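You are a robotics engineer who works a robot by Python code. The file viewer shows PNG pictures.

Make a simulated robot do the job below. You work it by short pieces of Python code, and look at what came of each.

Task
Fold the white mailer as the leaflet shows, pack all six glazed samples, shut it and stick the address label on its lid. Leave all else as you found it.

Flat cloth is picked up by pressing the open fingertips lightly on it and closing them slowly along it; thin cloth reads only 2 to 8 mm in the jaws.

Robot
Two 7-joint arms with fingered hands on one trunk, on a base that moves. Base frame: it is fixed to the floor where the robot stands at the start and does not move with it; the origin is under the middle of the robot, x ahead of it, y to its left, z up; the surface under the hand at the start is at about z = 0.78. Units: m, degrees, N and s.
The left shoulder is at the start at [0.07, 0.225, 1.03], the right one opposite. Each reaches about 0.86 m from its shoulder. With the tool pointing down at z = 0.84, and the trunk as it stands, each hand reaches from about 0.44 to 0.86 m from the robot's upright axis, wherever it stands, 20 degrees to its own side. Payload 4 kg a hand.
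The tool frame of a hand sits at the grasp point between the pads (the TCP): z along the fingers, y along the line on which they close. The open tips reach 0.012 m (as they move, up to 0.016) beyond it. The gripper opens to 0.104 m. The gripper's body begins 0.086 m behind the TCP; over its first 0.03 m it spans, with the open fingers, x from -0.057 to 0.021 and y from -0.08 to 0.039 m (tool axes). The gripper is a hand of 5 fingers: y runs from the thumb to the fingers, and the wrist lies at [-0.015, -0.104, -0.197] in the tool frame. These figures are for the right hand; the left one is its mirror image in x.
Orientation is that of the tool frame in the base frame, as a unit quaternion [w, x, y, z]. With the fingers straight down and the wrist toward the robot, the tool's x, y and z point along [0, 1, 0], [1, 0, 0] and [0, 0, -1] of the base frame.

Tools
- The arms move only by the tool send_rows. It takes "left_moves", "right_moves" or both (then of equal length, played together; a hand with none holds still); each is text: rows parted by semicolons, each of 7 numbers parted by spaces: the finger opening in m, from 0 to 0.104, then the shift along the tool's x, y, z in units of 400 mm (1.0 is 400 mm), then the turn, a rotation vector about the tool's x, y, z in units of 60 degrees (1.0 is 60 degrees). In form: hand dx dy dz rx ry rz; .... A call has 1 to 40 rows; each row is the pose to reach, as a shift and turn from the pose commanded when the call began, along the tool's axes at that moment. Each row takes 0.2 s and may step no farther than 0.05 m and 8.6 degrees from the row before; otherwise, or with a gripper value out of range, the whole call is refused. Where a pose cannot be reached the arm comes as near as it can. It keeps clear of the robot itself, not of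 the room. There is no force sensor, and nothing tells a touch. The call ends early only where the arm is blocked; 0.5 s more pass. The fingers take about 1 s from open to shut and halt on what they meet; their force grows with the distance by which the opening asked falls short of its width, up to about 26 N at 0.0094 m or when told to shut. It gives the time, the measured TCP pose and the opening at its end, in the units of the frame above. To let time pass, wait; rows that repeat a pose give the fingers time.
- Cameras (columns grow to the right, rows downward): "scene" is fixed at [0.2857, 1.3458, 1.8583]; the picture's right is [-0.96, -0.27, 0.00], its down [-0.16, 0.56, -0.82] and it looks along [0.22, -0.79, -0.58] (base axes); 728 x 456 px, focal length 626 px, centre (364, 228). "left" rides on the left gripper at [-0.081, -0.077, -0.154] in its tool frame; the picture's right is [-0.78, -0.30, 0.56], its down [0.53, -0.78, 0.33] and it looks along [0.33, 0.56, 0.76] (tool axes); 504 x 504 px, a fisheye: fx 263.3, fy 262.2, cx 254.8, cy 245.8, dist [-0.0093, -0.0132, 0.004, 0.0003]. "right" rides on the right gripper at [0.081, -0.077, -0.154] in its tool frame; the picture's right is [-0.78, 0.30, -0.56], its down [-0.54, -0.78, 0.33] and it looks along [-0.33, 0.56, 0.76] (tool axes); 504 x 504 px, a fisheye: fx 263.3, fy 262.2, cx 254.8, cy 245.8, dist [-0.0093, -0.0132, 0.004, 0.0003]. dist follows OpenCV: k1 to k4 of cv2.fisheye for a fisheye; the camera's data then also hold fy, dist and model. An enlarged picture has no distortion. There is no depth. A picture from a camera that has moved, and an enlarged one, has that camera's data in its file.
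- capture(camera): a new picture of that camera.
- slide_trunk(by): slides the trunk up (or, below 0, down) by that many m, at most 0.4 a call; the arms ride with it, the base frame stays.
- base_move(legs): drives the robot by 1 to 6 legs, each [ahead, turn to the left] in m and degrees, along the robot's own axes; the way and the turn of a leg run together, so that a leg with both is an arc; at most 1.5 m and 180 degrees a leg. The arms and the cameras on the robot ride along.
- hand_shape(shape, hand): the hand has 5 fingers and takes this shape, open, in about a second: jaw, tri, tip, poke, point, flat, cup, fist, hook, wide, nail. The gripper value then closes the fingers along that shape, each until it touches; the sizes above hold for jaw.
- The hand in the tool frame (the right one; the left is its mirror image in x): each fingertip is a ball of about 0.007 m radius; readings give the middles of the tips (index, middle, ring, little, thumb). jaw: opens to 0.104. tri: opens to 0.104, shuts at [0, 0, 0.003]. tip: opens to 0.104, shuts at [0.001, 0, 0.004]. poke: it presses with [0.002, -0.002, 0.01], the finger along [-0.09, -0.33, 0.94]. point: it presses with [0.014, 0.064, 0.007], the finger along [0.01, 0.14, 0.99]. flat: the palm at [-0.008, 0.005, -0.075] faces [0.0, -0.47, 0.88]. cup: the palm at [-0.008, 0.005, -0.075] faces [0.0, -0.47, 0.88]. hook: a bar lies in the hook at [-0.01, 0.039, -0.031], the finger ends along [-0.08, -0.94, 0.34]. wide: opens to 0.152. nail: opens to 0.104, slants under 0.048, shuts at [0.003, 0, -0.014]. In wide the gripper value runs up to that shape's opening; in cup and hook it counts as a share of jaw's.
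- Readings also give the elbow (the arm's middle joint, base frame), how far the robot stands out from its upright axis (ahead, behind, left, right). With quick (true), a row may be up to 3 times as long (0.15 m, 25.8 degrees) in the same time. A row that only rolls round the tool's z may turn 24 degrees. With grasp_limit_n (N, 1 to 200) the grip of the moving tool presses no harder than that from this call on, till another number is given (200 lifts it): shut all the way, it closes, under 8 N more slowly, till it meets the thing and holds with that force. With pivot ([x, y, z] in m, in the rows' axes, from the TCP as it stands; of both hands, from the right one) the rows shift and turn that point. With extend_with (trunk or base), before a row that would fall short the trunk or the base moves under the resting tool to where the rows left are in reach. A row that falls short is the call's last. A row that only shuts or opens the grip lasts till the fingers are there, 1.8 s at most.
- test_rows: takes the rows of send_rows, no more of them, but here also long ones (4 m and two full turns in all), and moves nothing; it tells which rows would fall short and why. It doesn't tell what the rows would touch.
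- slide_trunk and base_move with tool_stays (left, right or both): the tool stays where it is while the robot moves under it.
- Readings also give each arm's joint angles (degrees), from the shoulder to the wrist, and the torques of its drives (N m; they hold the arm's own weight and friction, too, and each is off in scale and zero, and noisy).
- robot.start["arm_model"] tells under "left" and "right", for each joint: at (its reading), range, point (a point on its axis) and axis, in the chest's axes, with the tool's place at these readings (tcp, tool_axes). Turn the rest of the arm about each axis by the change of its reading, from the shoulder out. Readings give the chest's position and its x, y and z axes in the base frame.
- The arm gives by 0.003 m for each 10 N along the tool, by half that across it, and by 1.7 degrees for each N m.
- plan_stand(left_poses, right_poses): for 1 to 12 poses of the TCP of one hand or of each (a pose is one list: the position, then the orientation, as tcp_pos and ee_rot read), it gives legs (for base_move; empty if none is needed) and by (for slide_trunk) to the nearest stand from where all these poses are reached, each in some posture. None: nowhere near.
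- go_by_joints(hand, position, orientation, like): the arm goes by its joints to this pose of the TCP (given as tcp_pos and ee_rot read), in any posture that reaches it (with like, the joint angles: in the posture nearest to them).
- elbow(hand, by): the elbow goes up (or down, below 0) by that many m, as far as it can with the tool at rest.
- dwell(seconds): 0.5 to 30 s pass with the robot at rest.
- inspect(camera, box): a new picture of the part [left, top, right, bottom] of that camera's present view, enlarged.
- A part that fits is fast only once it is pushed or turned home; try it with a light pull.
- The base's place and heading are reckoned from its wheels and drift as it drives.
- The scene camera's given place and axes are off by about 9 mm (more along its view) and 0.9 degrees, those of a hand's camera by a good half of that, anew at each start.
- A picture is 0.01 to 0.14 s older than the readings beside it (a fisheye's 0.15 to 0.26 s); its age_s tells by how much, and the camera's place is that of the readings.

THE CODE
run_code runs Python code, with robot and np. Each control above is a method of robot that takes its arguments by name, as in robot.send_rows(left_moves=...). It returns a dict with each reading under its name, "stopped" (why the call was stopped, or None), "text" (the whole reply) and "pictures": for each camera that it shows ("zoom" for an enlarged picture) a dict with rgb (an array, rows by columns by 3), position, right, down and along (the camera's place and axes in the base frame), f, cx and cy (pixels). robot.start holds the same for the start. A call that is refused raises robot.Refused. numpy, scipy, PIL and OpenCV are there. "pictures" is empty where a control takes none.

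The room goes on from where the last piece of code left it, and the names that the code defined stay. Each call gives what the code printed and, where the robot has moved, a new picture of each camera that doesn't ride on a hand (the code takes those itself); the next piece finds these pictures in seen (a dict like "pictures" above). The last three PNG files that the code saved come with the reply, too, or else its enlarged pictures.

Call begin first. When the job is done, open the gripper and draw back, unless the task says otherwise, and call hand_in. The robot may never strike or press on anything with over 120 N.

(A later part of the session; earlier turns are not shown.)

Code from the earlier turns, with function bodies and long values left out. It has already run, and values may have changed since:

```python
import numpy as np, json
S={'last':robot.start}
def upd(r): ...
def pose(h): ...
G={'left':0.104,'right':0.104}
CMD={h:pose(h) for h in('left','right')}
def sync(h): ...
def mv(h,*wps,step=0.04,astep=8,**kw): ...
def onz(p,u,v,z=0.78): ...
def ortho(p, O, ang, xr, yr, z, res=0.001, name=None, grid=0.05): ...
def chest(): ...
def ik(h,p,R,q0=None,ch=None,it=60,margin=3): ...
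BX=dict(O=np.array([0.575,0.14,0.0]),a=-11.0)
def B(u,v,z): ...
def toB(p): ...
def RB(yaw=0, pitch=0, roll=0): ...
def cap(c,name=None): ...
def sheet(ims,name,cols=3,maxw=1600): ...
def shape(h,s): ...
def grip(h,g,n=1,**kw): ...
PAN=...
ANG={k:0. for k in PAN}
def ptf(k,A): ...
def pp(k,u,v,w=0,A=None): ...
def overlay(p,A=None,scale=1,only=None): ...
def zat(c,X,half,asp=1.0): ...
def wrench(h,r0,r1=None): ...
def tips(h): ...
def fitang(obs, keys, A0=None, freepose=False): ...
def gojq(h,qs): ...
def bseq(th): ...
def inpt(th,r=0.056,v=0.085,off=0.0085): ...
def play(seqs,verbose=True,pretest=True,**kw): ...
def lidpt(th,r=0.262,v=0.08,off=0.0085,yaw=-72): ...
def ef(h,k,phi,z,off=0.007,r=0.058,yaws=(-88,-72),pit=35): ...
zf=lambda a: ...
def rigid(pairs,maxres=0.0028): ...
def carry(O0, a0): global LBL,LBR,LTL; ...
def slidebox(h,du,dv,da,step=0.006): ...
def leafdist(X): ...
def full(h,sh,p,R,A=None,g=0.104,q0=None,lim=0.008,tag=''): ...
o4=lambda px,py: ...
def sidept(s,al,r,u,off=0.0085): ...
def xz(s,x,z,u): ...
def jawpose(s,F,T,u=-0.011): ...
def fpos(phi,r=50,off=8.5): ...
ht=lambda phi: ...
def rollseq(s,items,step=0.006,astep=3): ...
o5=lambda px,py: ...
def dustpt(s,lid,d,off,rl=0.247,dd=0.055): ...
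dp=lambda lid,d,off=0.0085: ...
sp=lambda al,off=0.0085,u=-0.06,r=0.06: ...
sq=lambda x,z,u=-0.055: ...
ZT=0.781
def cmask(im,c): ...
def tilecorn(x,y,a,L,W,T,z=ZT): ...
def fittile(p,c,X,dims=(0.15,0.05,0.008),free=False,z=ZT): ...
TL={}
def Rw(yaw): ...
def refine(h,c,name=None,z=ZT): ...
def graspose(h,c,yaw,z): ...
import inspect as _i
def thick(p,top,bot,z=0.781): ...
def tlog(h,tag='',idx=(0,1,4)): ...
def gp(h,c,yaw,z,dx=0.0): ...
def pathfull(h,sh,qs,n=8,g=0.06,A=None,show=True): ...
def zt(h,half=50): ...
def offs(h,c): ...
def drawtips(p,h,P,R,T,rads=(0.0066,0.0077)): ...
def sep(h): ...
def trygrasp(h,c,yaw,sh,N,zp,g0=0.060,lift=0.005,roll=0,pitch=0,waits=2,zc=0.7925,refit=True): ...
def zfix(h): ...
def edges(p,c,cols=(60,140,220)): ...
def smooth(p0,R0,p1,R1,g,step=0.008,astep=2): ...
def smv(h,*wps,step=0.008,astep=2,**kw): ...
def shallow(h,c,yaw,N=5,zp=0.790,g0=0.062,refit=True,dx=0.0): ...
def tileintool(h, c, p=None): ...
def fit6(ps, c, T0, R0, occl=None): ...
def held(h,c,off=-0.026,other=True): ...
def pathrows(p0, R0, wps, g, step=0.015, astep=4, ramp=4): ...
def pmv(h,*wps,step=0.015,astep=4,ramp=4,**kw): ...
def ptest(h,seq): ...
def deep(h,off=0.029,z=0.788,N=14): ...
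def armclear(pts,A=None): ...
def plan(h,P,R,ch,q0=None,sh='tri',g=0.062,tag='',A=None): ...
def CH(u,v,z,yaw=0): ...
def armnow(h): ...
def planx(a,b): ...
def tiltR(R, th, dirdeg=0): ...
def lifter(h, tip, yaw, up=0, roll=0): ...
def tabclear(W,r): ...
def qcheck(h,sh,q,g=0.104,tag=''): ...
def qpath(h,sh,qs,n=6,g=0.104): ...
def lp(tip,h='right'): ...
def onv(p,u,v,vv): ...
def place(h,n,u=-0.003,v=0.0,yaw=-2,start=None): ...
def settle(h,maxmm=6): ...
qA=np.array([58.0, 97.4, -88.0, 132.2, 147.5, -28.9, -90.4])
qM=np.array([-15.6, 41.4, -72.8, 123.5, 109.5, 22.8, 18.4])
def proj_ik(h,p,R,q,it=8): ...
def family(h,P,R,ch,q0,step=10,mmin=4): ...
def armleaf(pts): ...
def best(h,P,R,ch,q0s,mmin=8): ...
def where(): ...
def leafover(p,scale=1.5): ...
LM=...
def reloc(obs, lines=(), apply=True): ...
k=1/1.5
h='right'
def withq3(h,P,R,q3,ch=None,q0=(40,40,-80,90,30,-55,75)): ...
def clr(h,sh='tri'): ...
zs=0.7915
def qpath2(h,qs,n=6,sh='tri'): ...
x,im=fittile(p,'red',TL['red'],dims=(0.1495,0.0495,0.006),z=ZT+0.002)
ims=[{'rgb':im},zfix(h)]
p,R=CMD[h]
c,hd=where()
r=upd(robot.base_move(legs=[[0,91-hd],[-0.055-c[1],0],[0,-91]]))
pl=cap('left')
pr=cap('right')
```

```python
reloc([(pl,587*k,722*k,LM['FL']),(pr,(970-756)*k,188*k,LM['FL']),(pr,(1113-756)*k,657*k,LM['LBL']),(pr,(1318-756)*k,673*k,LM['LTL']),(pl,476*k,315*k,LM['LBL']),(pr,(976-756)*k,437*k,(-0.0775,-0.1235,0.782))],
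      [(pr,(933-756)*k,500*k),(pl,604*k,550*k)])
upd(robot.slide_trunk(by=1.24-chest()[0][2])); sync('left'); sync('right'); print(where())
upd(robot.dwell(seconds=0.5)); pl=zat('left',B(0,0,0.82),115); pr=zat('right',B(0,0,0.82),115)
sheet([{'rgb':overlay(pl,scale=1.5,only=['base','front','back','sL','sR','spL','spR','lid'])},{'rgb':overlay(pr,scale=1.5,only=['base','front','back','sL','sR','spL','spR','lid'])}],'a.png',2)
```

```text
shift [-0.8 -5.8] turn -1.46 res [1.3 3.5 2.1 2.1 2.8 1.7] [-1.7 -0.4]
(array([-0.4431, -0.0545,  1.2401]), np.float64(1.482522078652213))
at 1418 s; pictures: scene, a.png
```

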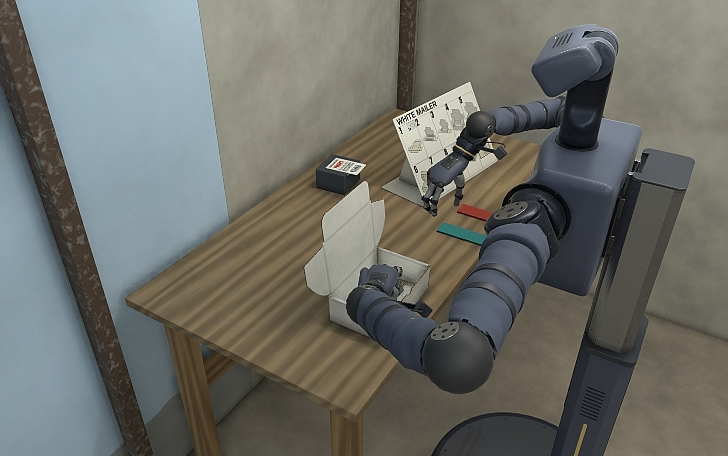

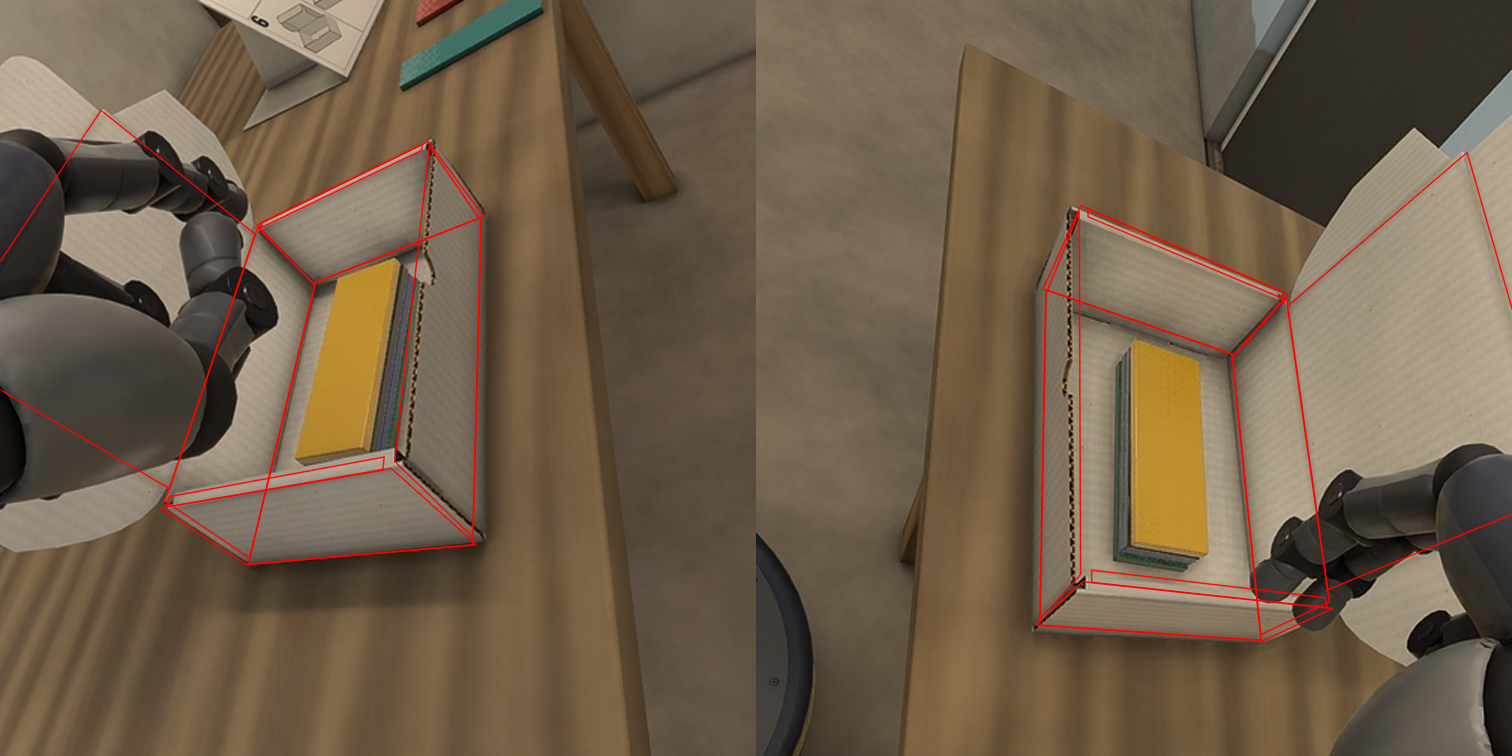

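```python
reloc([(pl,432*k,141*k,(-0.0792,-0.120,0.8595)),(pl,402*k,458*k,(-0.0792,0.120,0.8595)),(pr,317*k,209*k,(-0.0792,0.120,0.8595)),(pr,320*k,585*k,(-0.0792,-0.120,0.8595)),
       (pl,486*k,541*k,(-0.078,0.122,0.782)),(pl,249*k,566*k,(0.078,0.1235,0.782)),(pr,277*k,631*k,(-0.078,-0.122,0.782)),(pr,506*k,643*k,(0.078,-0.1235,0.782))])
x,im=fittile(pr,'yellow',np.r_[B(0,0,0)[:2],0],dims=(0.1495,0.0495,0.006),z=0.809); print(toB(np.r_[x[:2],0]),x[2]-BX['a'])
print('edge',toB(onz(pr,(910-756)*k,600*k,0.781)),toB(onz(pl,610*k,450*k,0.781)))
mv(h,(B(-0.05,-0.33,0.95),RB(80)),(B(-0.05,-0.405,0.88),RB(90)),verbose=False); upd(robot.dwell(seconds=0.5))
p=zat(h,np.r_[TL['teal'][:2],0.787],105); x,im2=fittile(p,'teal',TL['teal'],dims=(0.1495,0.0495,0.006),z=ZT+0.002); print(toB(np.r_[x[:2],0]),x[2]-BX['a']); TL['teal']=x
shallow(h,'teal',90,refit=False); clr(h)
p,R=CMD[h]; mv(h,(np.r_[p[:2],zs],R),verbose=False)
pmv(h,(B(-0.06,-0.33,zs),RB(90)),(B(-0.099,-0.33,zs),RB(90)),step=0.008,astep=2); print(sep(h)); upd(robot.dwell(seconds=0.5))
sheet([{'rgb':im2},zfix(h),{'rgb':ortho(cap(h),BX['O'],BX['a'],(-0.22,-0.02),(-0.43,-0.23),0.785,0.000397,None,0.02)[:504,:504]}],'a.png',3)
```

```text
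shift [-3.9 -5.6] turn 0.62 res [0.6 0.1 0.1 1.5 0.7 2.2 0.7 1.4] []
yellow [ 0.5606  0.1504 70.8085] med px 1.0
[-0.0005  0.0014  0.    ] 87.45188372833336
edge [-0.1419 -0.1089  0.781 ] [-0.1414  0.0832  0.781 ]
teal [  0.3904  -0.216  -16.1867] med px 0.8
[-0.0586 -0.3984  0.    ] 0.4566542891972567
down tcpz 10.6 tipz [6.6 5.6 7.5] tool [[8.8, 38.4, 4.0], [-8.7, 38.0, 5.0], [-0.2, -39.4, 3.1]] gap 0.0612
   F [-0.8 -0.7  5.8]
shut tcpz 10.5 tipz [6.  6.9 7.2] tool [[8.3, 29.2, 4.4], [-8.7, 28.3, 3.5], [0.1, -32.8, 3.4]] gap 0.0467
   F [-1.9 -1.5  5.5] sep 62.0
   at [-0.059 -0.397  0.792] q [ 30  73 -62  93 115 -55 -93] arm 180 hand 162 chest z 1.239
right at [ 0.3715 -0.1384  0.7918] err [0.0002 0.0005 0.0003] aerr 0.4 gap 0.0446 t 1429.6 q [27.2, 74.0, -64.9, 107.6, 104.4, -45.2, -78.5]
60.6
at 1430 s; pictures: scene, a.png
```

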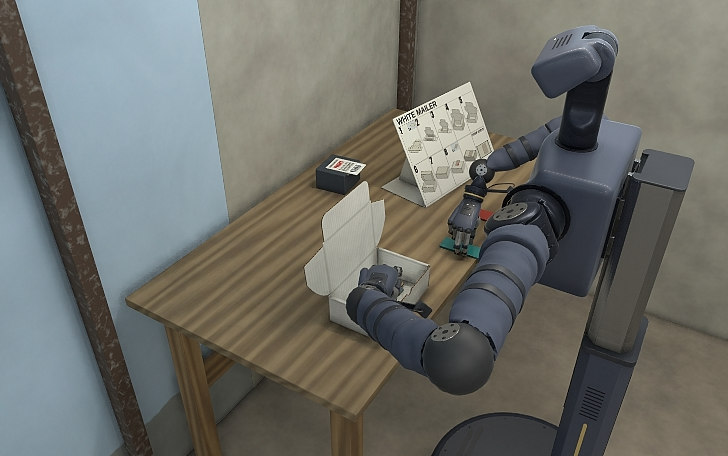

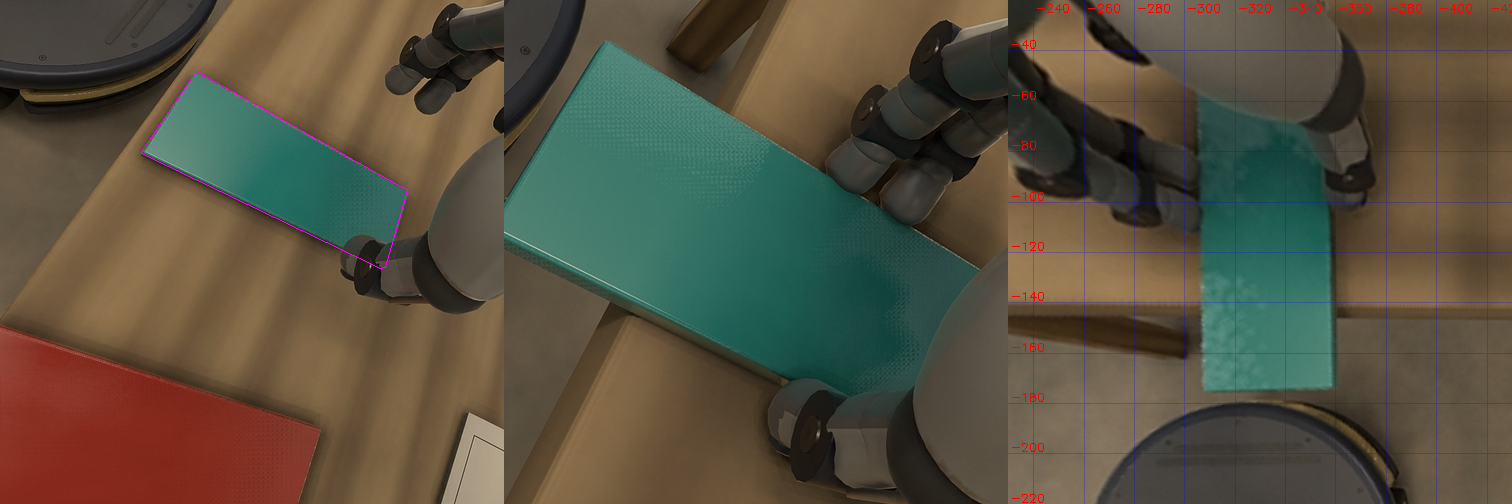

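```python
def liftgrip(h,v0,uc,uf,ztip=0.783):
    o='left' if h=='right' else 'right'; s=-1 if h=='right' else 1; R=RB(90 if h=='right' else -90)
    mv(h,(B(uc,v0,0.7935),R),verbose=False)
    pmv(o,lp((uf,v0+s*0.007,0.758),o),lp((uf,v0+s*0.007,0.769),o),step=0.01,verbose=False)
    pmv(o,lp((uf,v0+s*0.007,ztip),o),step=0.003,ramp=2,verbose=False); print(tips(o)[0])
    mv(h,(B(uc,v0,0.7915),tiltR(R,3.5,180)),verbose=False); r0=dict(S['last'])
    ims=[zat(o,B(-0.14,v0,0.785),70)]
    grip(h,0.0,7,grasp_limit_n=14,verbose=False); tlog(h,'shut'); print(np.round(wrench(h,r0),1),sep(h))
    ims+=[zat(o,B(-0.11,v0-s*0.01,0.79),50),zfix(h)]; return ims
mv(h,(B(-0.102,-0.33,0.7905),RB(90)),verbose=False)
grip(h,0.064,3,verbose=False,grasp_limit_n=200)
qT0l=ik('left',*lp((-0.18,-0.25,0.755),'left'),[-3.0, 10.0, -85.8, 77.2, 65.9, 35.7, 60.8])[0]
qpath('left','point',[qA,qM,qT0l],3)
gojq('left',[qM,qT0l])
pmv('left',lp((-0.168,-0.265,0.756),'left'),step=0.02)
ims=liftgrip(h,-0.331,-0.1025,-0.164); sheet(ims,'a.png',3)
```

```text
[ 33  79 -83 129 135 -12 -54] [-0.165  0.087  0.893] tab litM 114 armtab 181 arm (195, 'sL', 792) leaf 573 {}
 [  9  60 -78 126 122   6 -18] [-0.228 -0.024  0.86 ] tab palm 69 armtab 144 arm (165, 'sL', 727) leaf 506 {}
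 [-16  41 -73 124 110  23  18] [-0.266 -0.104  0.875] tab idxD 84 armtab 216 arm (255, 'front', 707) leaf 486 {}
 [-11  31 -77 108  94  27  33] [-0.251 -0.144  0.82 ] tab idxD 45 armtab 190 arm (248, 'front', 662) leaf 444 {}
 [ -7  20 -80  92  79  30  48] [-0.243 -0.194  0.787] tab idxD 35 armtab 175 arm (245, 'front', 619) leaf 401 {}
 [ -2  10 -84  76  64  34  63] [-0.243 -0.252  0.773] tab idxD 32 armtab 165 arm (236, 'base', 578) leaf 358 {}
left [-0.2659 -0.1033  0.8741] [-16.5, 41.6, -71.7, 123.5, 109.0, 21.8, 18.8] 1435.5
left [-0.2429 -0.2541  0.7729] [-2.2, 9.7, -84.7, 76.3, 64.8, 34.6, 62.7] 1437.5
left at [ 0.264  -0.0379  0.7773] err [0.0009 0.0025 0.0032] aerr 0.4 gap 0.0 t 1438.7 q [-1.4, 7.7, -83.7, 75.0, 65.4, 33.2, 62.0]
[-0.165  -0.3369  0.7847]
shut tcpz 12.0 tipz [8.2 7.6 8.1] tool [[9.4, 29.2, 4.4], [-8.7, 29.0, 3.9], [0.0, -30.8, 3.9]] gap 0.0441
[0.8 1.9 0.2] 60.0
at 1448 s; pictures: scene, a.png
```

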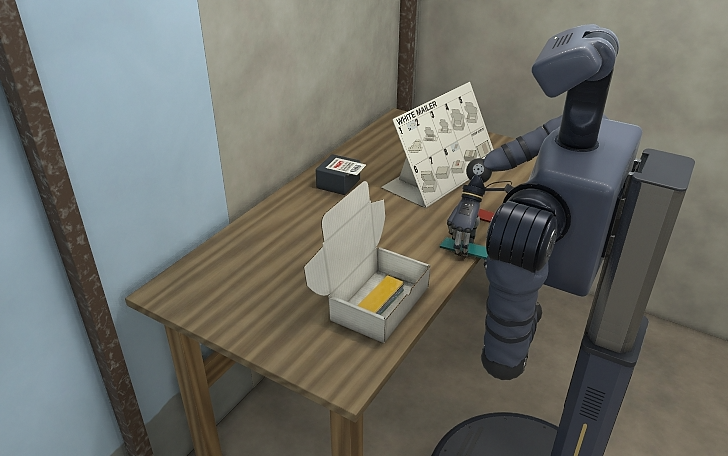

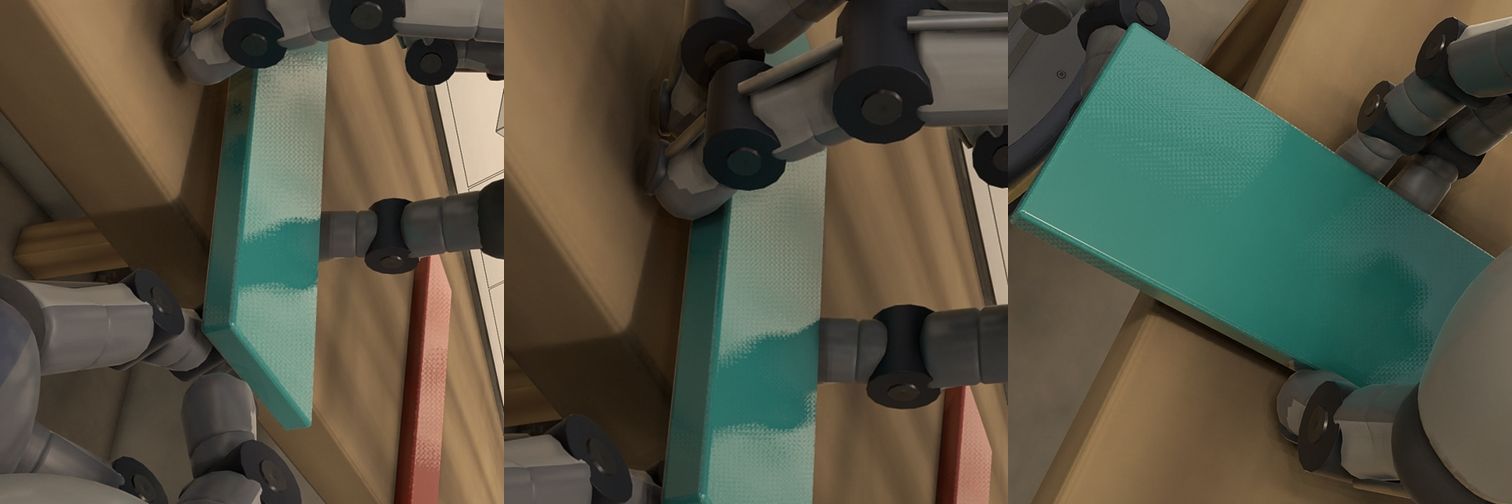

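```python
def lowturn():
    h='right'; upd(robot.dwell(seconds=0.7)); p,R=CMD[h]; ims=[zfix(h)]
    pmv(h,(p+[0,0,0.009],R),step=0.003,ramp=2,verbose=False); assert sep(h)>55
    pmv(h,(B(-0.04,-0.32,0.803),RB(90)),step=0.008,astep=2,verbose=False); assert sep(h)>55
    mv2r=pathrows(*CMD[h],[(B(-0.01,-0.26,0.805),RB(-2))],0.0,0.01,4)
    mv2l=pathrows(*CMD['left'],[lp((-0.195,-0.275,0.76),'left'),lifter('left',(-0.205,-0.005,0.80),-78,0,40)],G['left'],0.02,4)
    play({'left':mv2l,'right':mv2r}); ims.append(zfix(h)); print(sep(h)); tlog(h); return ims
sheet(lowturn(),'a.png',2)
```

```text
left at [0.306  0.215  0.8311] err [-0.0002 -0.0014  0.0011] aerr 0.5 gap 0.0961 t 1458.0 q [-5.0, 56.4, -83.8, 116.7, 74.7, 30.1, 64.3]
right at [ 0.4781 -0.0965  0.8045] err [ 0.0015  0.0008 -0.0005] aerr 0.3 gap 0.0433 t 1458.0 q [12.7, 50.6, -48.6, 121.7, 8.7, -69.3, 63.7]
60.0
 tcpz 23.5 tipz [19.3 19.2 19.4] tool [[9.4, 29.2, 4.4], [-8.6, 28.9, 4.5], [0.0, -30.8, 3.9]] gap 0.0433
at 1458 s; pictures: scene, a.png
```

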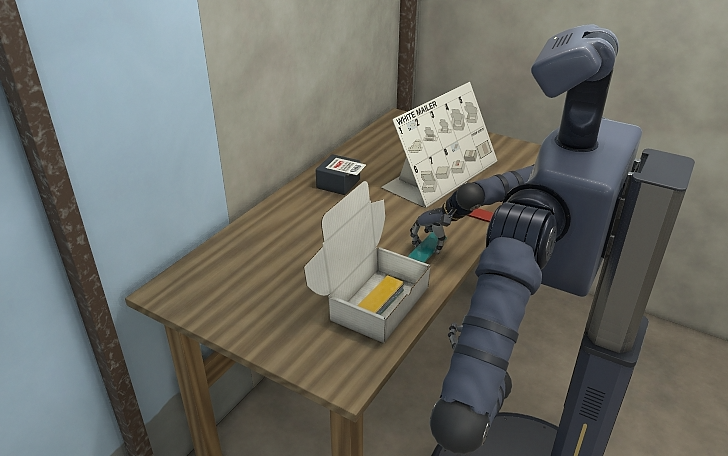

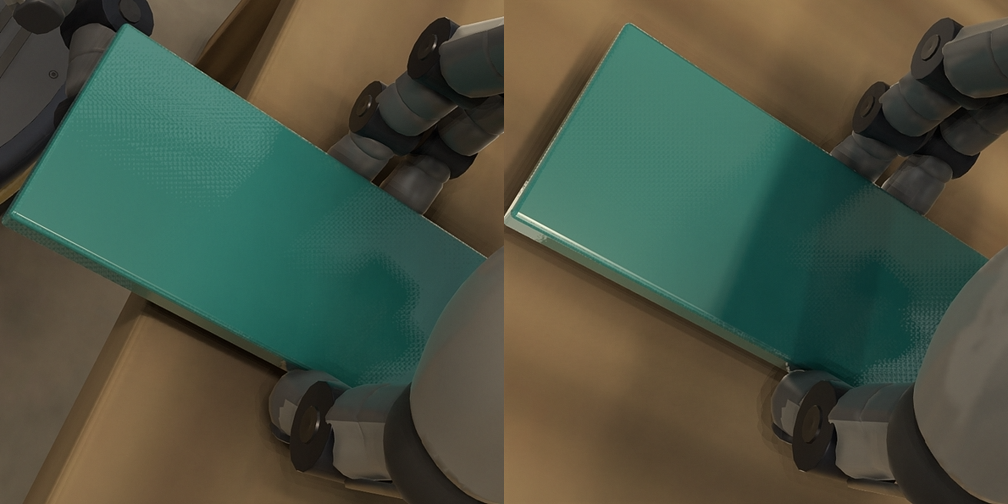

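```python
ims=place(h,4,-0.002,0.001,-3); settle(h,6); ims[1]=zfix(h)
grip(h,0.062,4,verbose=False,grasp_limit_n=200)
p,R=CMD[h]; mv(h,(p+[0,0,0.03],R),(B(-0.01,0.0,0.91),RB(0)),step=0.02,verbose=False); upd(robot.dwell(seconds=0.5))
ims[0]=zat(h,B(0,0,0.81),105)
mv(h,(B(-0.03,-0.22,0.91),RB(15)),(B(-0.05,-0.40,0.88),RB(80)),(B(-0.06,-0.52,0.87),RB(90)),verbose=False); clr(h); upd(robot.dwell(seconds=0.5))
p=zat(h,np.r_[TL['red'][:2],0.787],105); x,im2=fittile(p,'red',TL['red'],dims=(0.1495,0.0495,0.006),z=ZT+0.002); print(toB(np.r_[x[:2],0]),x[2]-BX['a']); TL['red']=x
ims[2]={'rgb':im2}; sheet(ims,'a.png',3)
```

```text
right at [0.5591 0.1507 0.8345] err [0.0001 0.0003 0.0008] aerr 0.2 gap 0.0437 t 1464.7 q [29.8, 7.8, -67.3, 104.0, -4.7, -96.1, 70.2]
sep 59.0
F [ 1.3 -1.5  2.7]
 tcpz 43.8 tipz [39.8 40.6 39.8] tool [[9.1, 28.2, 4.1], [-9.6, 30.0, 3.3], [0.0, -30.8, 3.9]] gap 0.0436
z 0.8202 [-0.4 -0.3  4. ]
   at [-0.058 -0.521  0.87 ] q [  19   82  -41   82  124  -73 -106] arm 199 hand 145 chest z 1.241
red [  0.3427  -0.3373 -16.2542] med px 0.4
[-0.0696 -0.5282  0.    ] 0.38918732646440546
at 1476 s; pictures: scene, a.png
```

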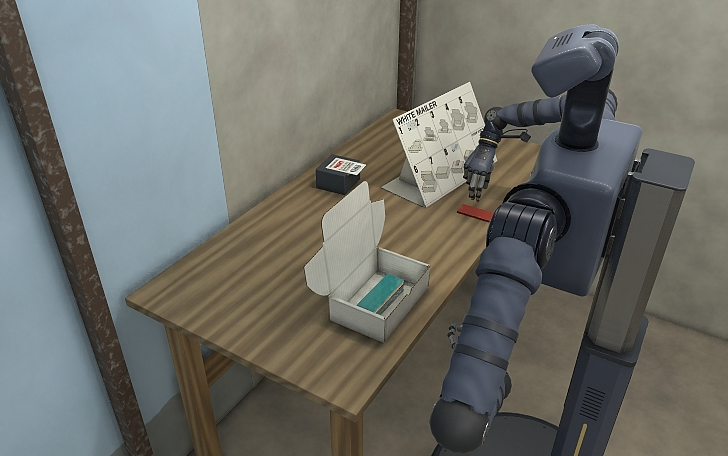

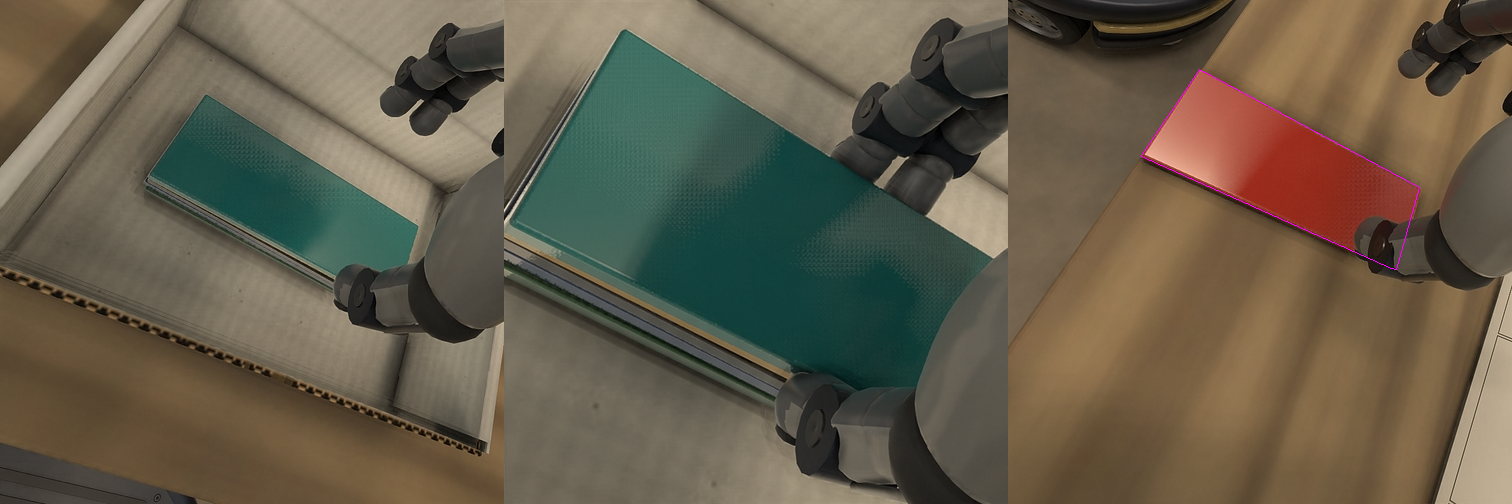

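```python
shallow(h,'red',90,refit=False); clr(h)
p,R=CMD[h]; mv(h,(np.r_[p[:2],zs],R),verbose=False)
pmv(h,(B(-0.06,-0.45,zs),RB(90)),(B(-0.06,-0.33,zs),RB(90)),(B(-0.102,-0.33,0.791),RB(90)),step=0.009,astep=2); print(sep(h)); upd(robot.dwell(seconds=0.5))
ims=[zfix(h),{'rgb':ortho(cap(h),BX['O'],BX['a'],(-0.22,-0.02),(-0.43,-0.23),0.785,0.000397,None,0.02)[:504,:504]}]
grip(h,0.064,3,verbose=False,grasp_limit_n=200)
pmv('left',lp((-0.195,-0.2,0.76),'left'),lp((-0.168,-0.265,0.756),'left'),step=0.025,astep=5); upd(robot.dwell(seconds=0.5))
ims.append(zat('left',B(-0.14,-0.33,0.785),70)); sheet(ims,'a.png',3)
```

```text
down tcpz 10.9 tipz [6.7 6.7 7.6] tool [[8.8, 38.6, 4.3], [-8.0, 38.9, 4.4], [-0.9, -40.3, 3.1]] gap 0.0634
   F [-1.6 -0.1  6.3]
shut tcpz 10.7 tipz [6.5 6.6 7.9] tool [[8.2, 27.8, 4.2], [-8.8, 27.8, 4.1], [0.3, -34.0, 2.8]] gap 0.0471
   F [-0.5 -0.8  5.4] sep 61.8
   at [-0.07  -0.528  0.792] q [  18   74  -47   73  122  -70 -114] arm 169 hand 122 chest z 1.239
right at [ 0.3693 -0.1368  0.7913] err [0.0009 0.0013 0.0003] aerr 0.6 gap 0.0452 t 1487.5 q [17.2, 72.5, -53.4, 107.7, 101.8, -47.8, -78.1]
60.800000000000004
left at [ 0.2641 -0.0401  0.774 ] err [ 0.001   0.0003 -0.0001] aerr 0.3 gap 0.0961 t 1493.2 q [0.0, 7.7, -85.5, 74.5, 67.3, 34.5, 61.9]
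at 1494 s; pictures: scene, a.png
```

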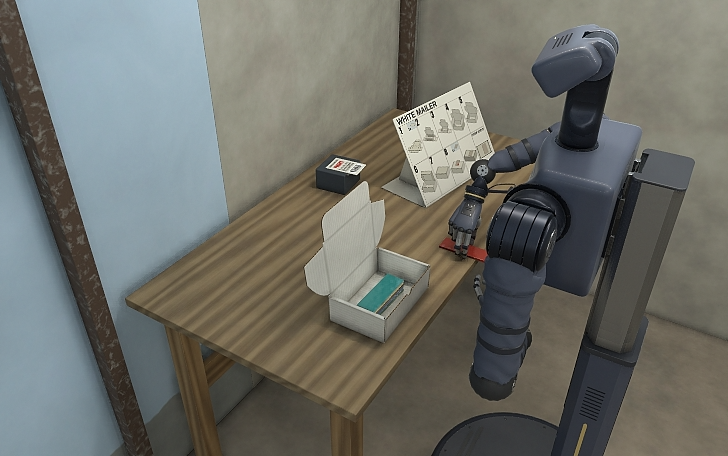

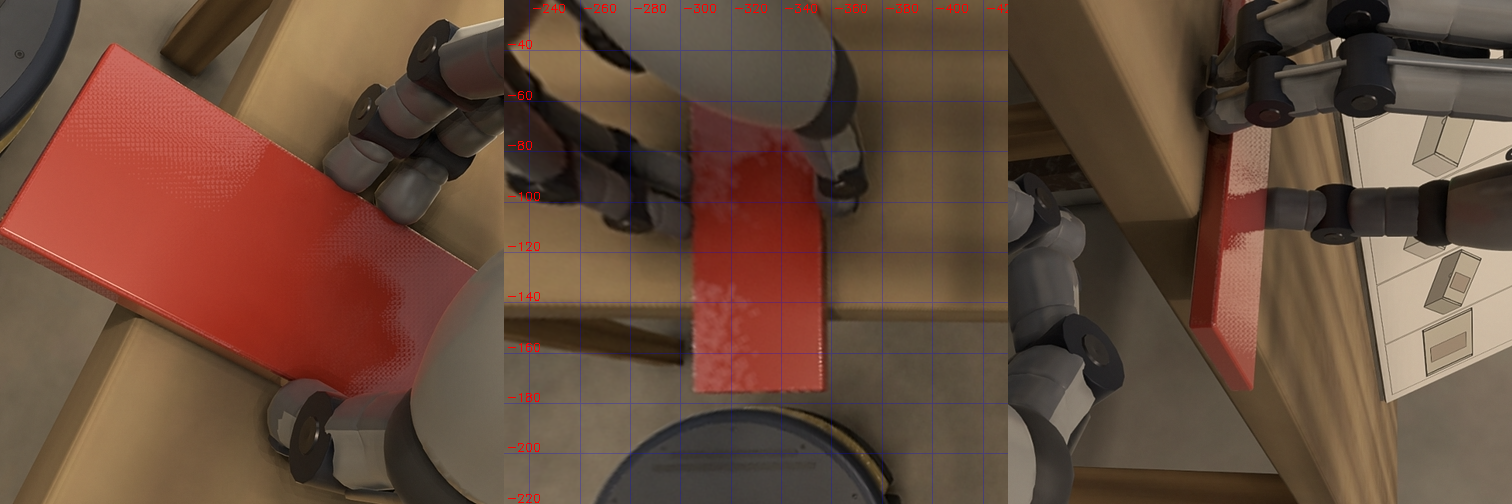

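```python
ims=liftgrip(h,-0.3305,-0.101,-0.163); sheet(ims,'a.png',3)
```

```text
[-0.1641 -0.3373  0.7831]
shut tcpz 10.7 tipz [7.4 6.2 7.7] tool [[7.7, 29.3, 3.9], [-7.8, 29.1, 4.2], [0.9, -30.4, 2.9]] gap 0.0439
[ 1.   1.4 -1. ] 59.7
at 1501 s; pictures: scene, a.png
```

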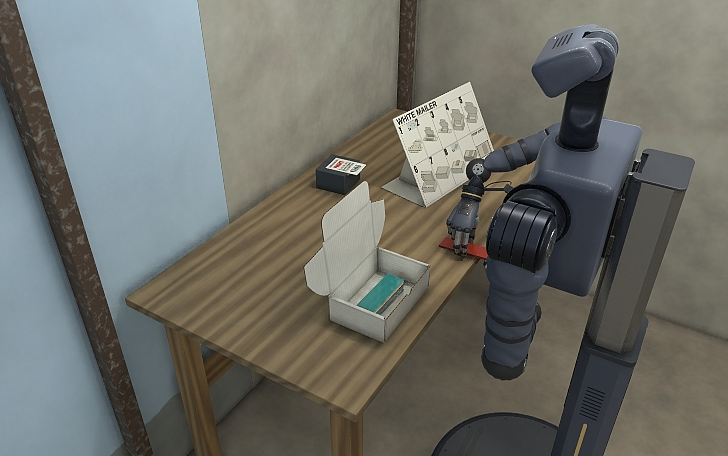

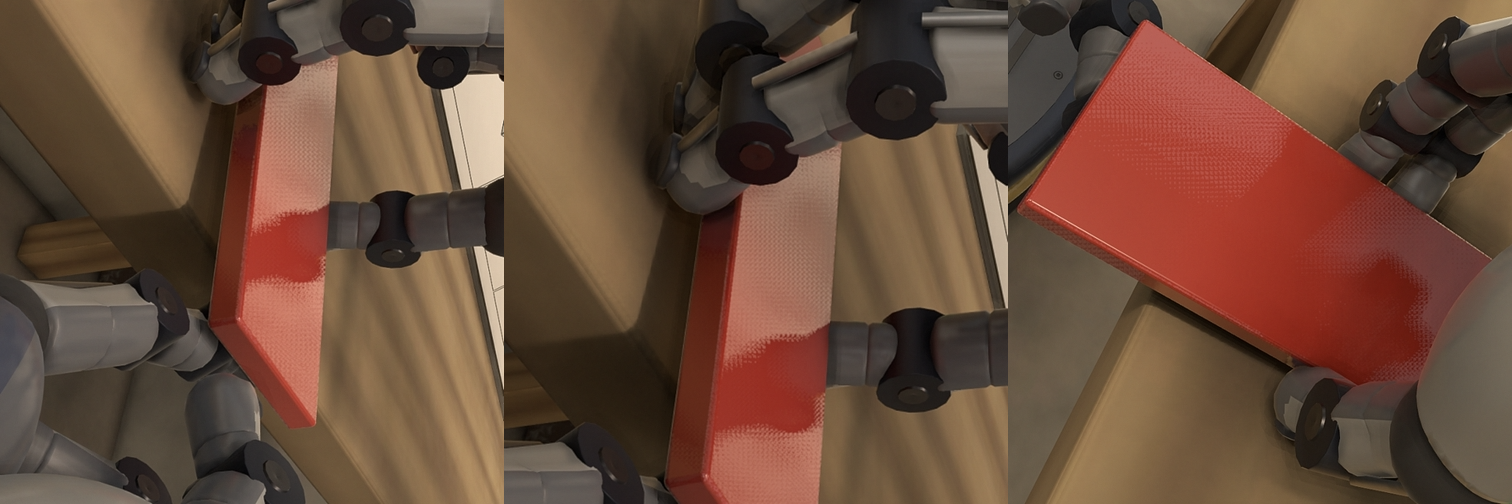

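```python
sheet(lowturn(),'a.png',2)
```

```text
left at [0.3061 0.2174 0.8326] err [-0.0001  0.001   0.0026] aerr 0.3 gap 0.096 t 1511.5 q [-4.1, 56.7, -84.8, 117.0, 75.2, 30.6, 64.0]
right at [ 0.4777 -0.0974  0.8035] err [ 0.0011 -0.0001 -0.0015] aerr 0.3 gap 0.0439 t 1511.5 q [4.9, 44.9, -38.2, 121.6, 7.2, -70.5, 55.3]
58.9
 tcpz 22.5 tipz [18.7 18.5 18.8] tool [[7.7, 29.3, 3.9], [-7.8, 29.1, 4.2], [0.1, -29.6, 3.6]] gap 0.0439
at 1512 s; pictures: scene, a.png
```

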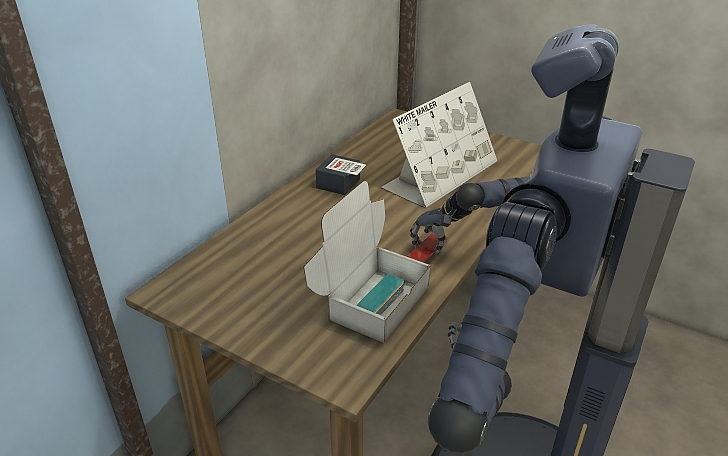

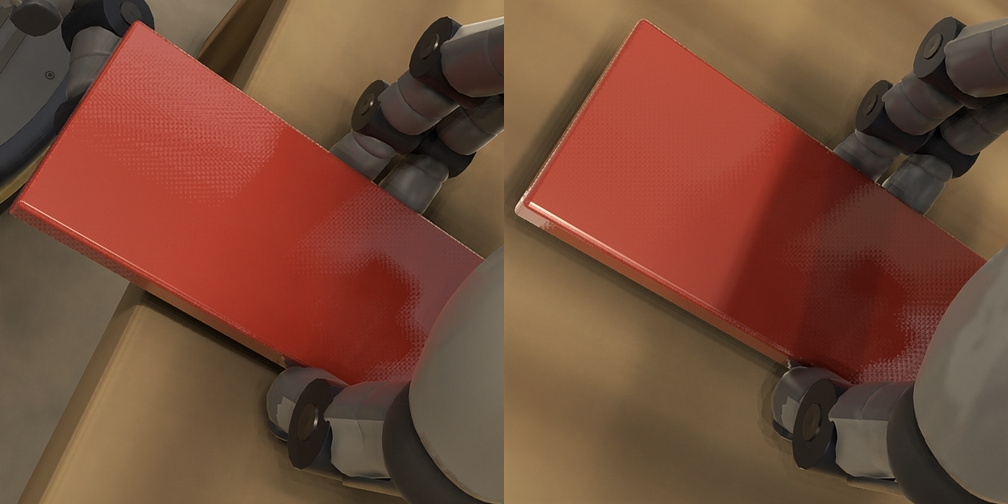

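```python
ims=place(h,5,-0.002,0.003,-2); settle(h,6); ims[1]=zfix(h)
grip(h,0.062,4,verbose=False,grasp_limit_n=200)
p,R=CMD[h]; mv(h,(p+[0,0,0.03],R),(B(-0.03,-0.03,0.93),RB(0)),step=0.02,verbose=False); upd(robot.dwell(seconds=0.5))
ims[0]=zat(h,B(0,0,0.81),105); ims[2]=cap(h); sheet(ims,'a.png',3)
print({k:PAN[k] for k in ('lid','tuck','dL','dR','front','back','iL','spL','sL')})
```

```text
right at [0.5612 0.1518 0.8423] err [ 0.0016 -0.0006  0.0006] aerr 0.2 gap 0.0433 t 1518.1 q [24.4, 4.9, -60.8, 104.8, -9.4, -95.8, 62.2]
sep 58.9
F [ 0.1  0.3 -0.1]
 tcpz 49.4 tipz [45.6 45.2 45.8] tool [[9.1, 29.3, 3.8], [-7.8, 29.1, 4.2], [0.1, -29.6, 3.6]] gap 0.0433
z 0.8282 [-0.4  0.9  1. ]
z 0.8267 [-0.  -0.4  3.6]
{'lid': ('back', (153, 0), (0, -1, 0), [(153, -110), (303.5, -110), (303.5, 110), (153, 110)]), 'tuck': ('lid', (303.5, 0), (0, -1, 0), [(303.5, -105.5), (355, -105.5), (368, -100), (373, -86), (373, 86), (368, 100), (355, 105.5), (303.5, 105.5)]), 'dL': ('lid', (0, 110), (1, 0, 0), [(156, 110), (163, 130), (178, 148), (220, 176.5), (274, 176.5), (297, 110)]), 'dR': ('lid', (0, -110), (-1, 0, 0), [(156, -110), (163, -130), (178, -148), (220, -176.5), (274, -176.5), (297, -110)]), 'front': ('base', (-76.5, 0), (0, 1, 0), [(-76.5, -118), (-152, -118), (-152, 118), (-76.5, 118)]), 'back': ('base', (76.5, 0), (0, -1, 0), [(76.5, -118), (153, -118), (153, 118), (76.5, 118)]), 'iL': ('spL', (0, 205), (1, 0, 0), [(-74, 205), (-71, 279), (-53, 279), (-52, 282), (-28, 282), (-27, 279), (27, 279), (28, 282), (52, 282), (53, 279), (71, 279), (74, 205)]), 'spL': ('sL', (0, 198.5), (1, 0, 0), [(-74, 198.5), (74, 198.5), (74, 205), (-74, 205)]), 'sL': ('base', (0, 122), (1, 0, 0), [(-78.5, 122), (78.5, 122), (78.5, 198.5), (-78.5, 198.5)])}
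at 1525 s; pictures: scene, a.png
```

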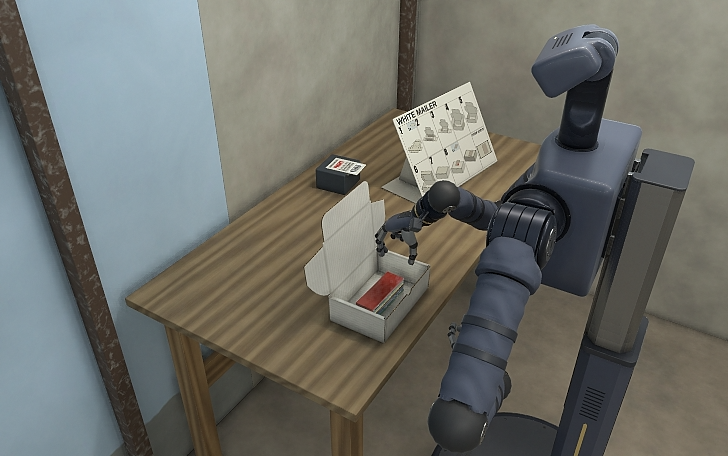

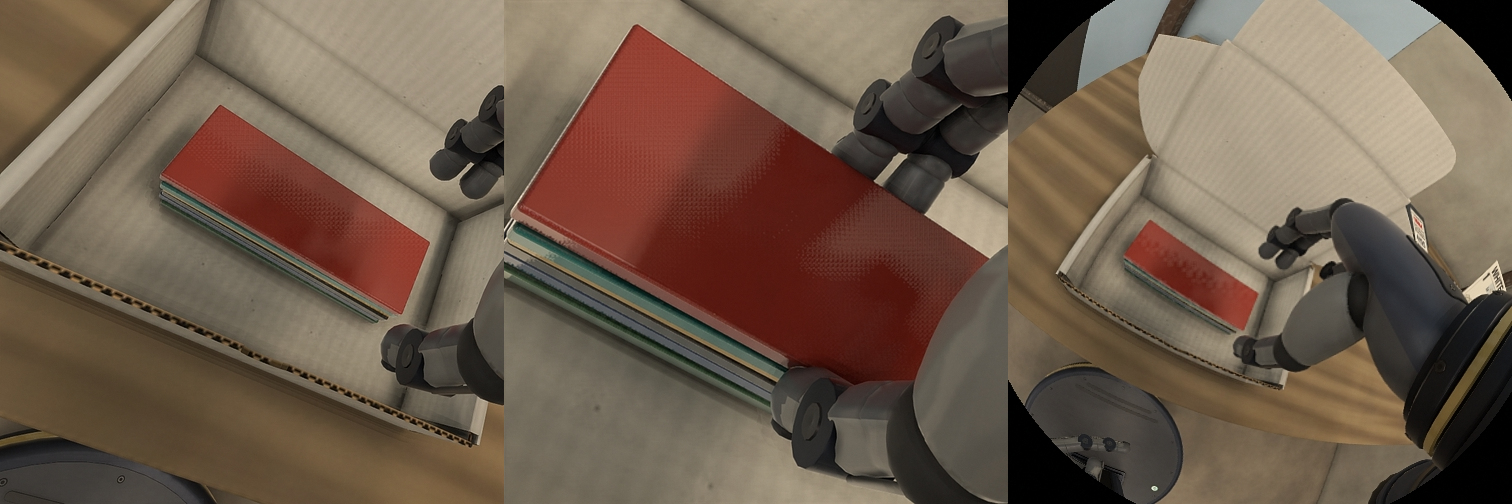

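```python
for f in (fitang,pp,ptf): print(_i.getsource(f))
mv('right',(B(-0.06,-0.22,0.98),RB(35)),verbose=False)
gojq('left',[qM,qA])
shape('left','jaw'); grip('left',0.05,2,verbose=False)
mv('left',(B(-0.08,0.17,1.05),RB(-35,10)))
upd(robot.dwell(seconds=0.5)); pl=cap('left'); pr=cap('right')
on=['lid','tuck','dL','dR','front','sL','sR']
sheet([{'rgb':overlay(pl,scale=1.5,only=on)},{'rgb':overlay(pr,scale=1.5,only=on)}],'a.png',2)
```

```text
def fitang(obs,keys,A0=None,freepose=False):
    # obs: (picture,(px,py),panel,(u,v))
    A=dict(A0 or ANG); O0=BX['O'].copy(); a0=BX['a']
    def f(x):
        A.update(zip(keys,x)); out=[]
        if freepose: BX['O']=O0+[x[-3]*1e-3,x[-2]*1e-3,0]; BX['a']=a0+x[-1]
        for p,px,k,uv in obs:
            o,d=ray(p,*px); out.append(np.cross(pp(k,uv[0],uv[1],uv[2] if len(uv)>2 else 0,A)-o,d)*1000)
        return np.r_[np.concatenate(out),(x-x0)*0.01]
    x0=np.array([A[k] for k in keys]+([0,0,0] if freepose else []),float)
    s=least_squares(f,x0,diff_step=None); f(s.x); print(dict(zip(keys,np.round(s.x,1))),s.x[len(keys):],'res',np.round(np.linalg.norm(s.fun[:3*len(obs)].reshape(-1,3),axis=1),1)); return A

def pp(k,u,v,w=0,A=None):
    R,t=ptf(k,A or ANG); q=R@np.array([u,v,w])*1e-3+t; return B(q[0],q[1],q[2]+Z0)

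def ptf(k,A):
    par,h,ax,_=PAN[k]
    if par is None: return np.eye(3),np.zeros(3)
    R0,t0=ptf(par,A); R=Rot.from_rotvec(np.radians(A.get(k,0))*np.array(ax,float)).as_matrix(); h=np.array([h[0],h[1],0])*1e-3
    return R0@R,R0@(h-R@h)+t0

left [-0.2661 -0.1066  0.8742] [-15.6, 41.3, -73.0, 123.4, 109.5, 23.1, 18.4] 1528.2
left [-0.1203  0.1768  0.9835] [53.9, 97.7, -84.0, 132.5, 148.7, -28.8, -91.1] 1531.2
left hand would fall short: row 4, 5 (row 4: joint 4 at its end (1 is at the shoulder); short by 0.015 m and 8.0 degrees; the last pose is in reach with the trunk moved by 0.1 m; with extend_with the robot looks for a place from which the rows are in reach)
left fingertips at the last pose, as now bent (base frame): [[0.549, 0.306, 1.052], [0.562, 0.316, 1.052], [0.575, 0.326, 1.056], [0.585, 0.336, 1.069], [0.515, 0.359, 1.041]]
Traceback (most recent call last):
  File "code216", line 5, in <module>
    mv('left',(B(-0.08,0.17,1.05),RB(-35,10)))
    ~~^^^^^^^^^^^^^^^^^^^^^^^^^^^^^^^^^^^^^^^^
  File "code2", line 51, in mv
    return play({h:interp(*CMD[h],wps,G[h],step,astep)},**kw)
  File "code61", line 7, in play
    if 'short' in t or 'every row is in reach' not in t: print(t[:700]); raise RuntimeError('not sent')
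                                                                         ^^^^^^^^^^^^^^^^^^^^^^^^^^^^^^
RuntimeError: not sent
at 1534 s; pictures: scene
```

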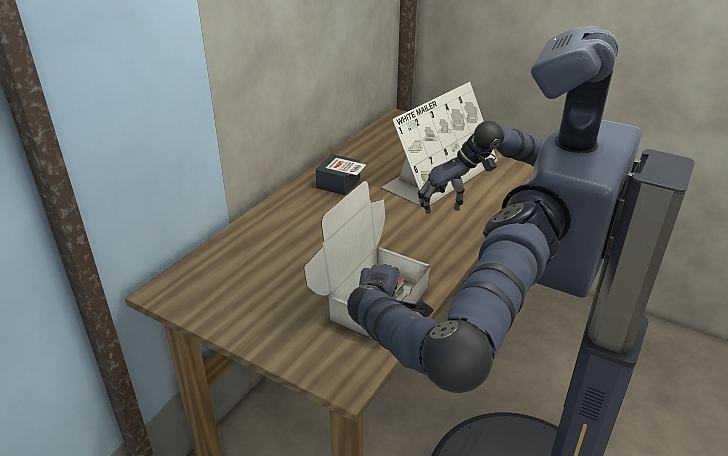

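```python
upd(robot.dwell(seconds=0.5)); pl=cap('left'); pr=cap('right')
on=['lid','tuck','dL','dR','front','sL','sR']
sheet([{'rgb':overlay(pl,scale=1.5,only=on)},{'rgb':overlay(pr,scale=1.5,only=on)}],'a.png',2)
def A_(**k): A=dict(ANG); A.update(k); return A
def dustball(s,phi,A,d=52,sh=95,gap=0.0):
    k='dL' if s>0 else 'dR'; A=dict(A); A[k]=phi
    return toB(pp(k,153+sh,s*(110+d),-(1.5+6.6+gap),A))
def pusher(h,tip,yaw=80,roll=20,up=0): return lifter(h,tip,yaw if h=='right' else -yaw,up,roll)
def holdpose(h,A,v=0.0,pitch=15,depth=35):
    X=pp('tuck',373-depth,v*1000,0,A); R=RB(0,pitch); return X-R@[0,0,0.003],R
for ch in [chest(),CH(-0.52,-0.02,1.18),CH(-0.52,-0.055,1.15)]:
    print(np.round(toB(ch[0]),2))
    for hp,hh,s in [('right','left',-1),('left','right',1)]:
        q=[40,50,-60,110,40,-70,50]
        q=plan(hh,*holdpose(hh,ANG),ch,q,sh='jaw',g=0.0,tag=hh+' hold')
        q=[30,60,-70,110,100,10,10]
        for phi in (-5,60,140):
            q=plan(hp,*pusher(hp,dustball(s,phi,ANG)),ch,q,sh='point',tag=hp+' %d'%phi,A=A_(**{'dL' if s>0 else 'dR':phi}))
```

```text
[-0.44 -0.05  1.24]
left hold [0.1   0.    1.046] [ 68  26 -71 118  23 -97  74] m18 arm(box,leaf) (150, 'tuck', 575) handleaf 493 elb [-0.09  0.31  1.13] {'lid': ('thD', 25), 'tuck': ('litD', -9)}
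right -5 [ 0.037 -0.159  0.961] [ 47  64 -90 109  63  19 103] m34 arm(box,leaf) (199, 'dR', 236) handleaf 237 elb [-0.24 -0.56  1.13] {'dR': ('idxM', -5)}
right 60 [-0.016 -0.141  0.968] [ 33  67 -78 119  77  16  82] m24 arm(box,leaf) (203, 'sR', 288) handleaf 288 elb [-0.28 -0.57  1.12] {'dR': ('idxD', 3)}
right 140 [-0.014 -0.073  0.968] [ 35  57 -80 120 116  17  41] m23 arm(box,leaf) (148, 'sR', 317) handleaf 323 elb [-0.25 -0.54  1.08] {'lid': ('idxD', 29), 'dR': ('idxD', -1)}
right hold [0.1   0.    1.046] [  71   12  -76  108   22 -101   80] m14 arm(box,leaf) (142, 'tuck', 300) handleaf 466 elb [-0.06 -0.32  1.14] {'lid': ('thD', 25), 'tuck': ('litD', -9)}
left -5 [0.037 0.159 0.961] [  60   71 -104  101   40   32  129] m42 arm(box,leaf) (199, 'dL', 823) handleaf 648 elb [-0.27  0.48  1.17] {'dL': ('idxM', -5)}
left 60 [-0.016  0.141  0.968] [ 49  77 -96 112  45  28 119] m31 arm(box,leaf) (203, 'sL', 820) handleaf 637 elb [-0.31  0.49  1.17] {'dL': ('idxD', 3)}
left 140 [-0.014  0.073  0.968] [ 40  69 -85 117  63  18  98] m27 arm(box,leaf) (148, 'sL', 756) handleaf 571 elb [-0.29  0.48  1.13] {'lid': ('idxD', 29), 'dL': ('idxD', -1)}
[-0.52 -0.02  1.18]
left hold [0.1   0.    1.046] [ 76  19 -68 100  30 -91  67] m23 arm(box,leaf) (158, 'tuck', 575) handleaf 493 elb [-0.14  0.3   1.11] {'lid': ('thD', 25), 'tuck': ('litD', -9)}
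right -5 [ 0.037 -0.159  0.961] [  75   61 -108  100   52   21  129] m38 arm(box,leaf) (199, 'dR', 236) handleaf 237 elb [-0.28 -0.52  1.13] {'dR': ('idxM', -5)}
right 60 [-0.016 -0.141  0.968] [ 63  67 -96 112  61  14 114] m31 arm(box,leaf) (203, 'sR', 288) handleaf 288 elb [-0.32 -0.54  1.11] {'dR': ('idxD', 3)}
right 140 [-0.014 -0.073  0.968] [ 27  51 -50 114  69 -10  91] m29 arm(box,leaf) (148, 'sR', 321) handleaf 323 elb [-0.34 -0.49  0.99] {'lid': ('idxD', 29), 'dR': ('idxD', -1)}
right hold [0.1   0.    1.046] [ 78  13 -70  95  29 -92  69] m22 arm(box,leaf) (157, 'tuck', 353) handleaf 466 elb [-0.13 -0.3   1.12] {'lid': ('thD', 25), 'tuck': ('litD', -9)}
left -5 [0.037 0.159 0.961] [  78   64 -112   97   43   26  138] m34 arm(box,leaf) (199, 'dL', 823) handleaf 648 elb [-0.29  0.49  1.14] {'dL': ('idxM', -5)}
left 60 [-0.016  0.141  0.968] [  70   71 -104  110   48   20  128] m34 arm(box,leaf) (203, 'sL', 820) handleaf 637 elb [-0.33  0.51  1.13] {'dL': ('idxD', 3)}
left 140 [-0.014  0.073  0.968] [ 53  63 -84 113  70   8 102] m30 arm(box,leaf) (148, 'sL', 756) handleaf 571 elb [-0.32  0.49  1.08] {'lid': ('idxD', 29), 'dL': ('idxD', -1)}
[-0.52 -0.05  1.15]
left hold [0.1   0.    1.046] [ 80  25 -67 103  35 -91  65] m23 arm(box,leaf) (158, 'tuck', 575) handleaf 493 elb [-0.15  0.29  1.1 ] {'lid': ('thD', 25), 'tuck': ('litD', -9)}
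right -5 [ 0.037 -0.159  0.961] [ 30  52 -44 105 108 -18  56] m39 arm(box,leaf) (199, 'dR', 236) handleaf 237 elb [-0.33 -0.53  0.97] {'dR': ('idxM', -5)}
right 60 [-0.016 -0.141  0.968] [ 35  60 -57 117  85  -6  83] m26 arm(box,leaf) (203, 'sR', 288) handleaf 288 elb [-0.34 -0.56  1.01] {'dR': ('idxD', 3)}
right 140 [-0.014 -0.073  0.968] [ 24  42 -42 118  54 -22 102] m26 arm(box,leaf) (148, 'sR', 319) handleaf 323 elb [-0.33 -0.49  0.92] {'lid': ('idxD', 29), 'dR': ('idxD', -1)}
right hold [0.1   0.    1.046] [ 84   7 -72  90  32 -93  70] m21 arm(box,leaf) (155, 'tuck', 347) handleaf 466 elb [-0.12 -0.3   1.12] {'lid': ('thD', 25), 'tuck': ('litD', -9)}
left -5 [0.037 0.159 0.961] [  87   68 -118   97   36   29  148] m23 arm(box,leaf) (199, 'dL', 823) handleaf 648 elb [-0.31  0.47  1.13] {'dL': ('idxM', -5)}
left 60 [-0.016  0.141  0.968] [  81   76 -112  110   36   23  143] m28 arm(box,leaf) (203, 'sL', 820) handleaf 637 elb [-0.35  0.49  1.13] {'dL': ('idxD', 3)}
left 140 [-0.014  0.073  0.968] [ 69  69 -98 115  57  12 120] m29 arm(box,leaf) (148, 'sL', 756) handleaf 571 elb [-0.33  0.47  1.1 ] {'lid': ('idxD', 29), 'dL': ('idxD', -1)}
at 1534 s; pictures: scene, a.png
```

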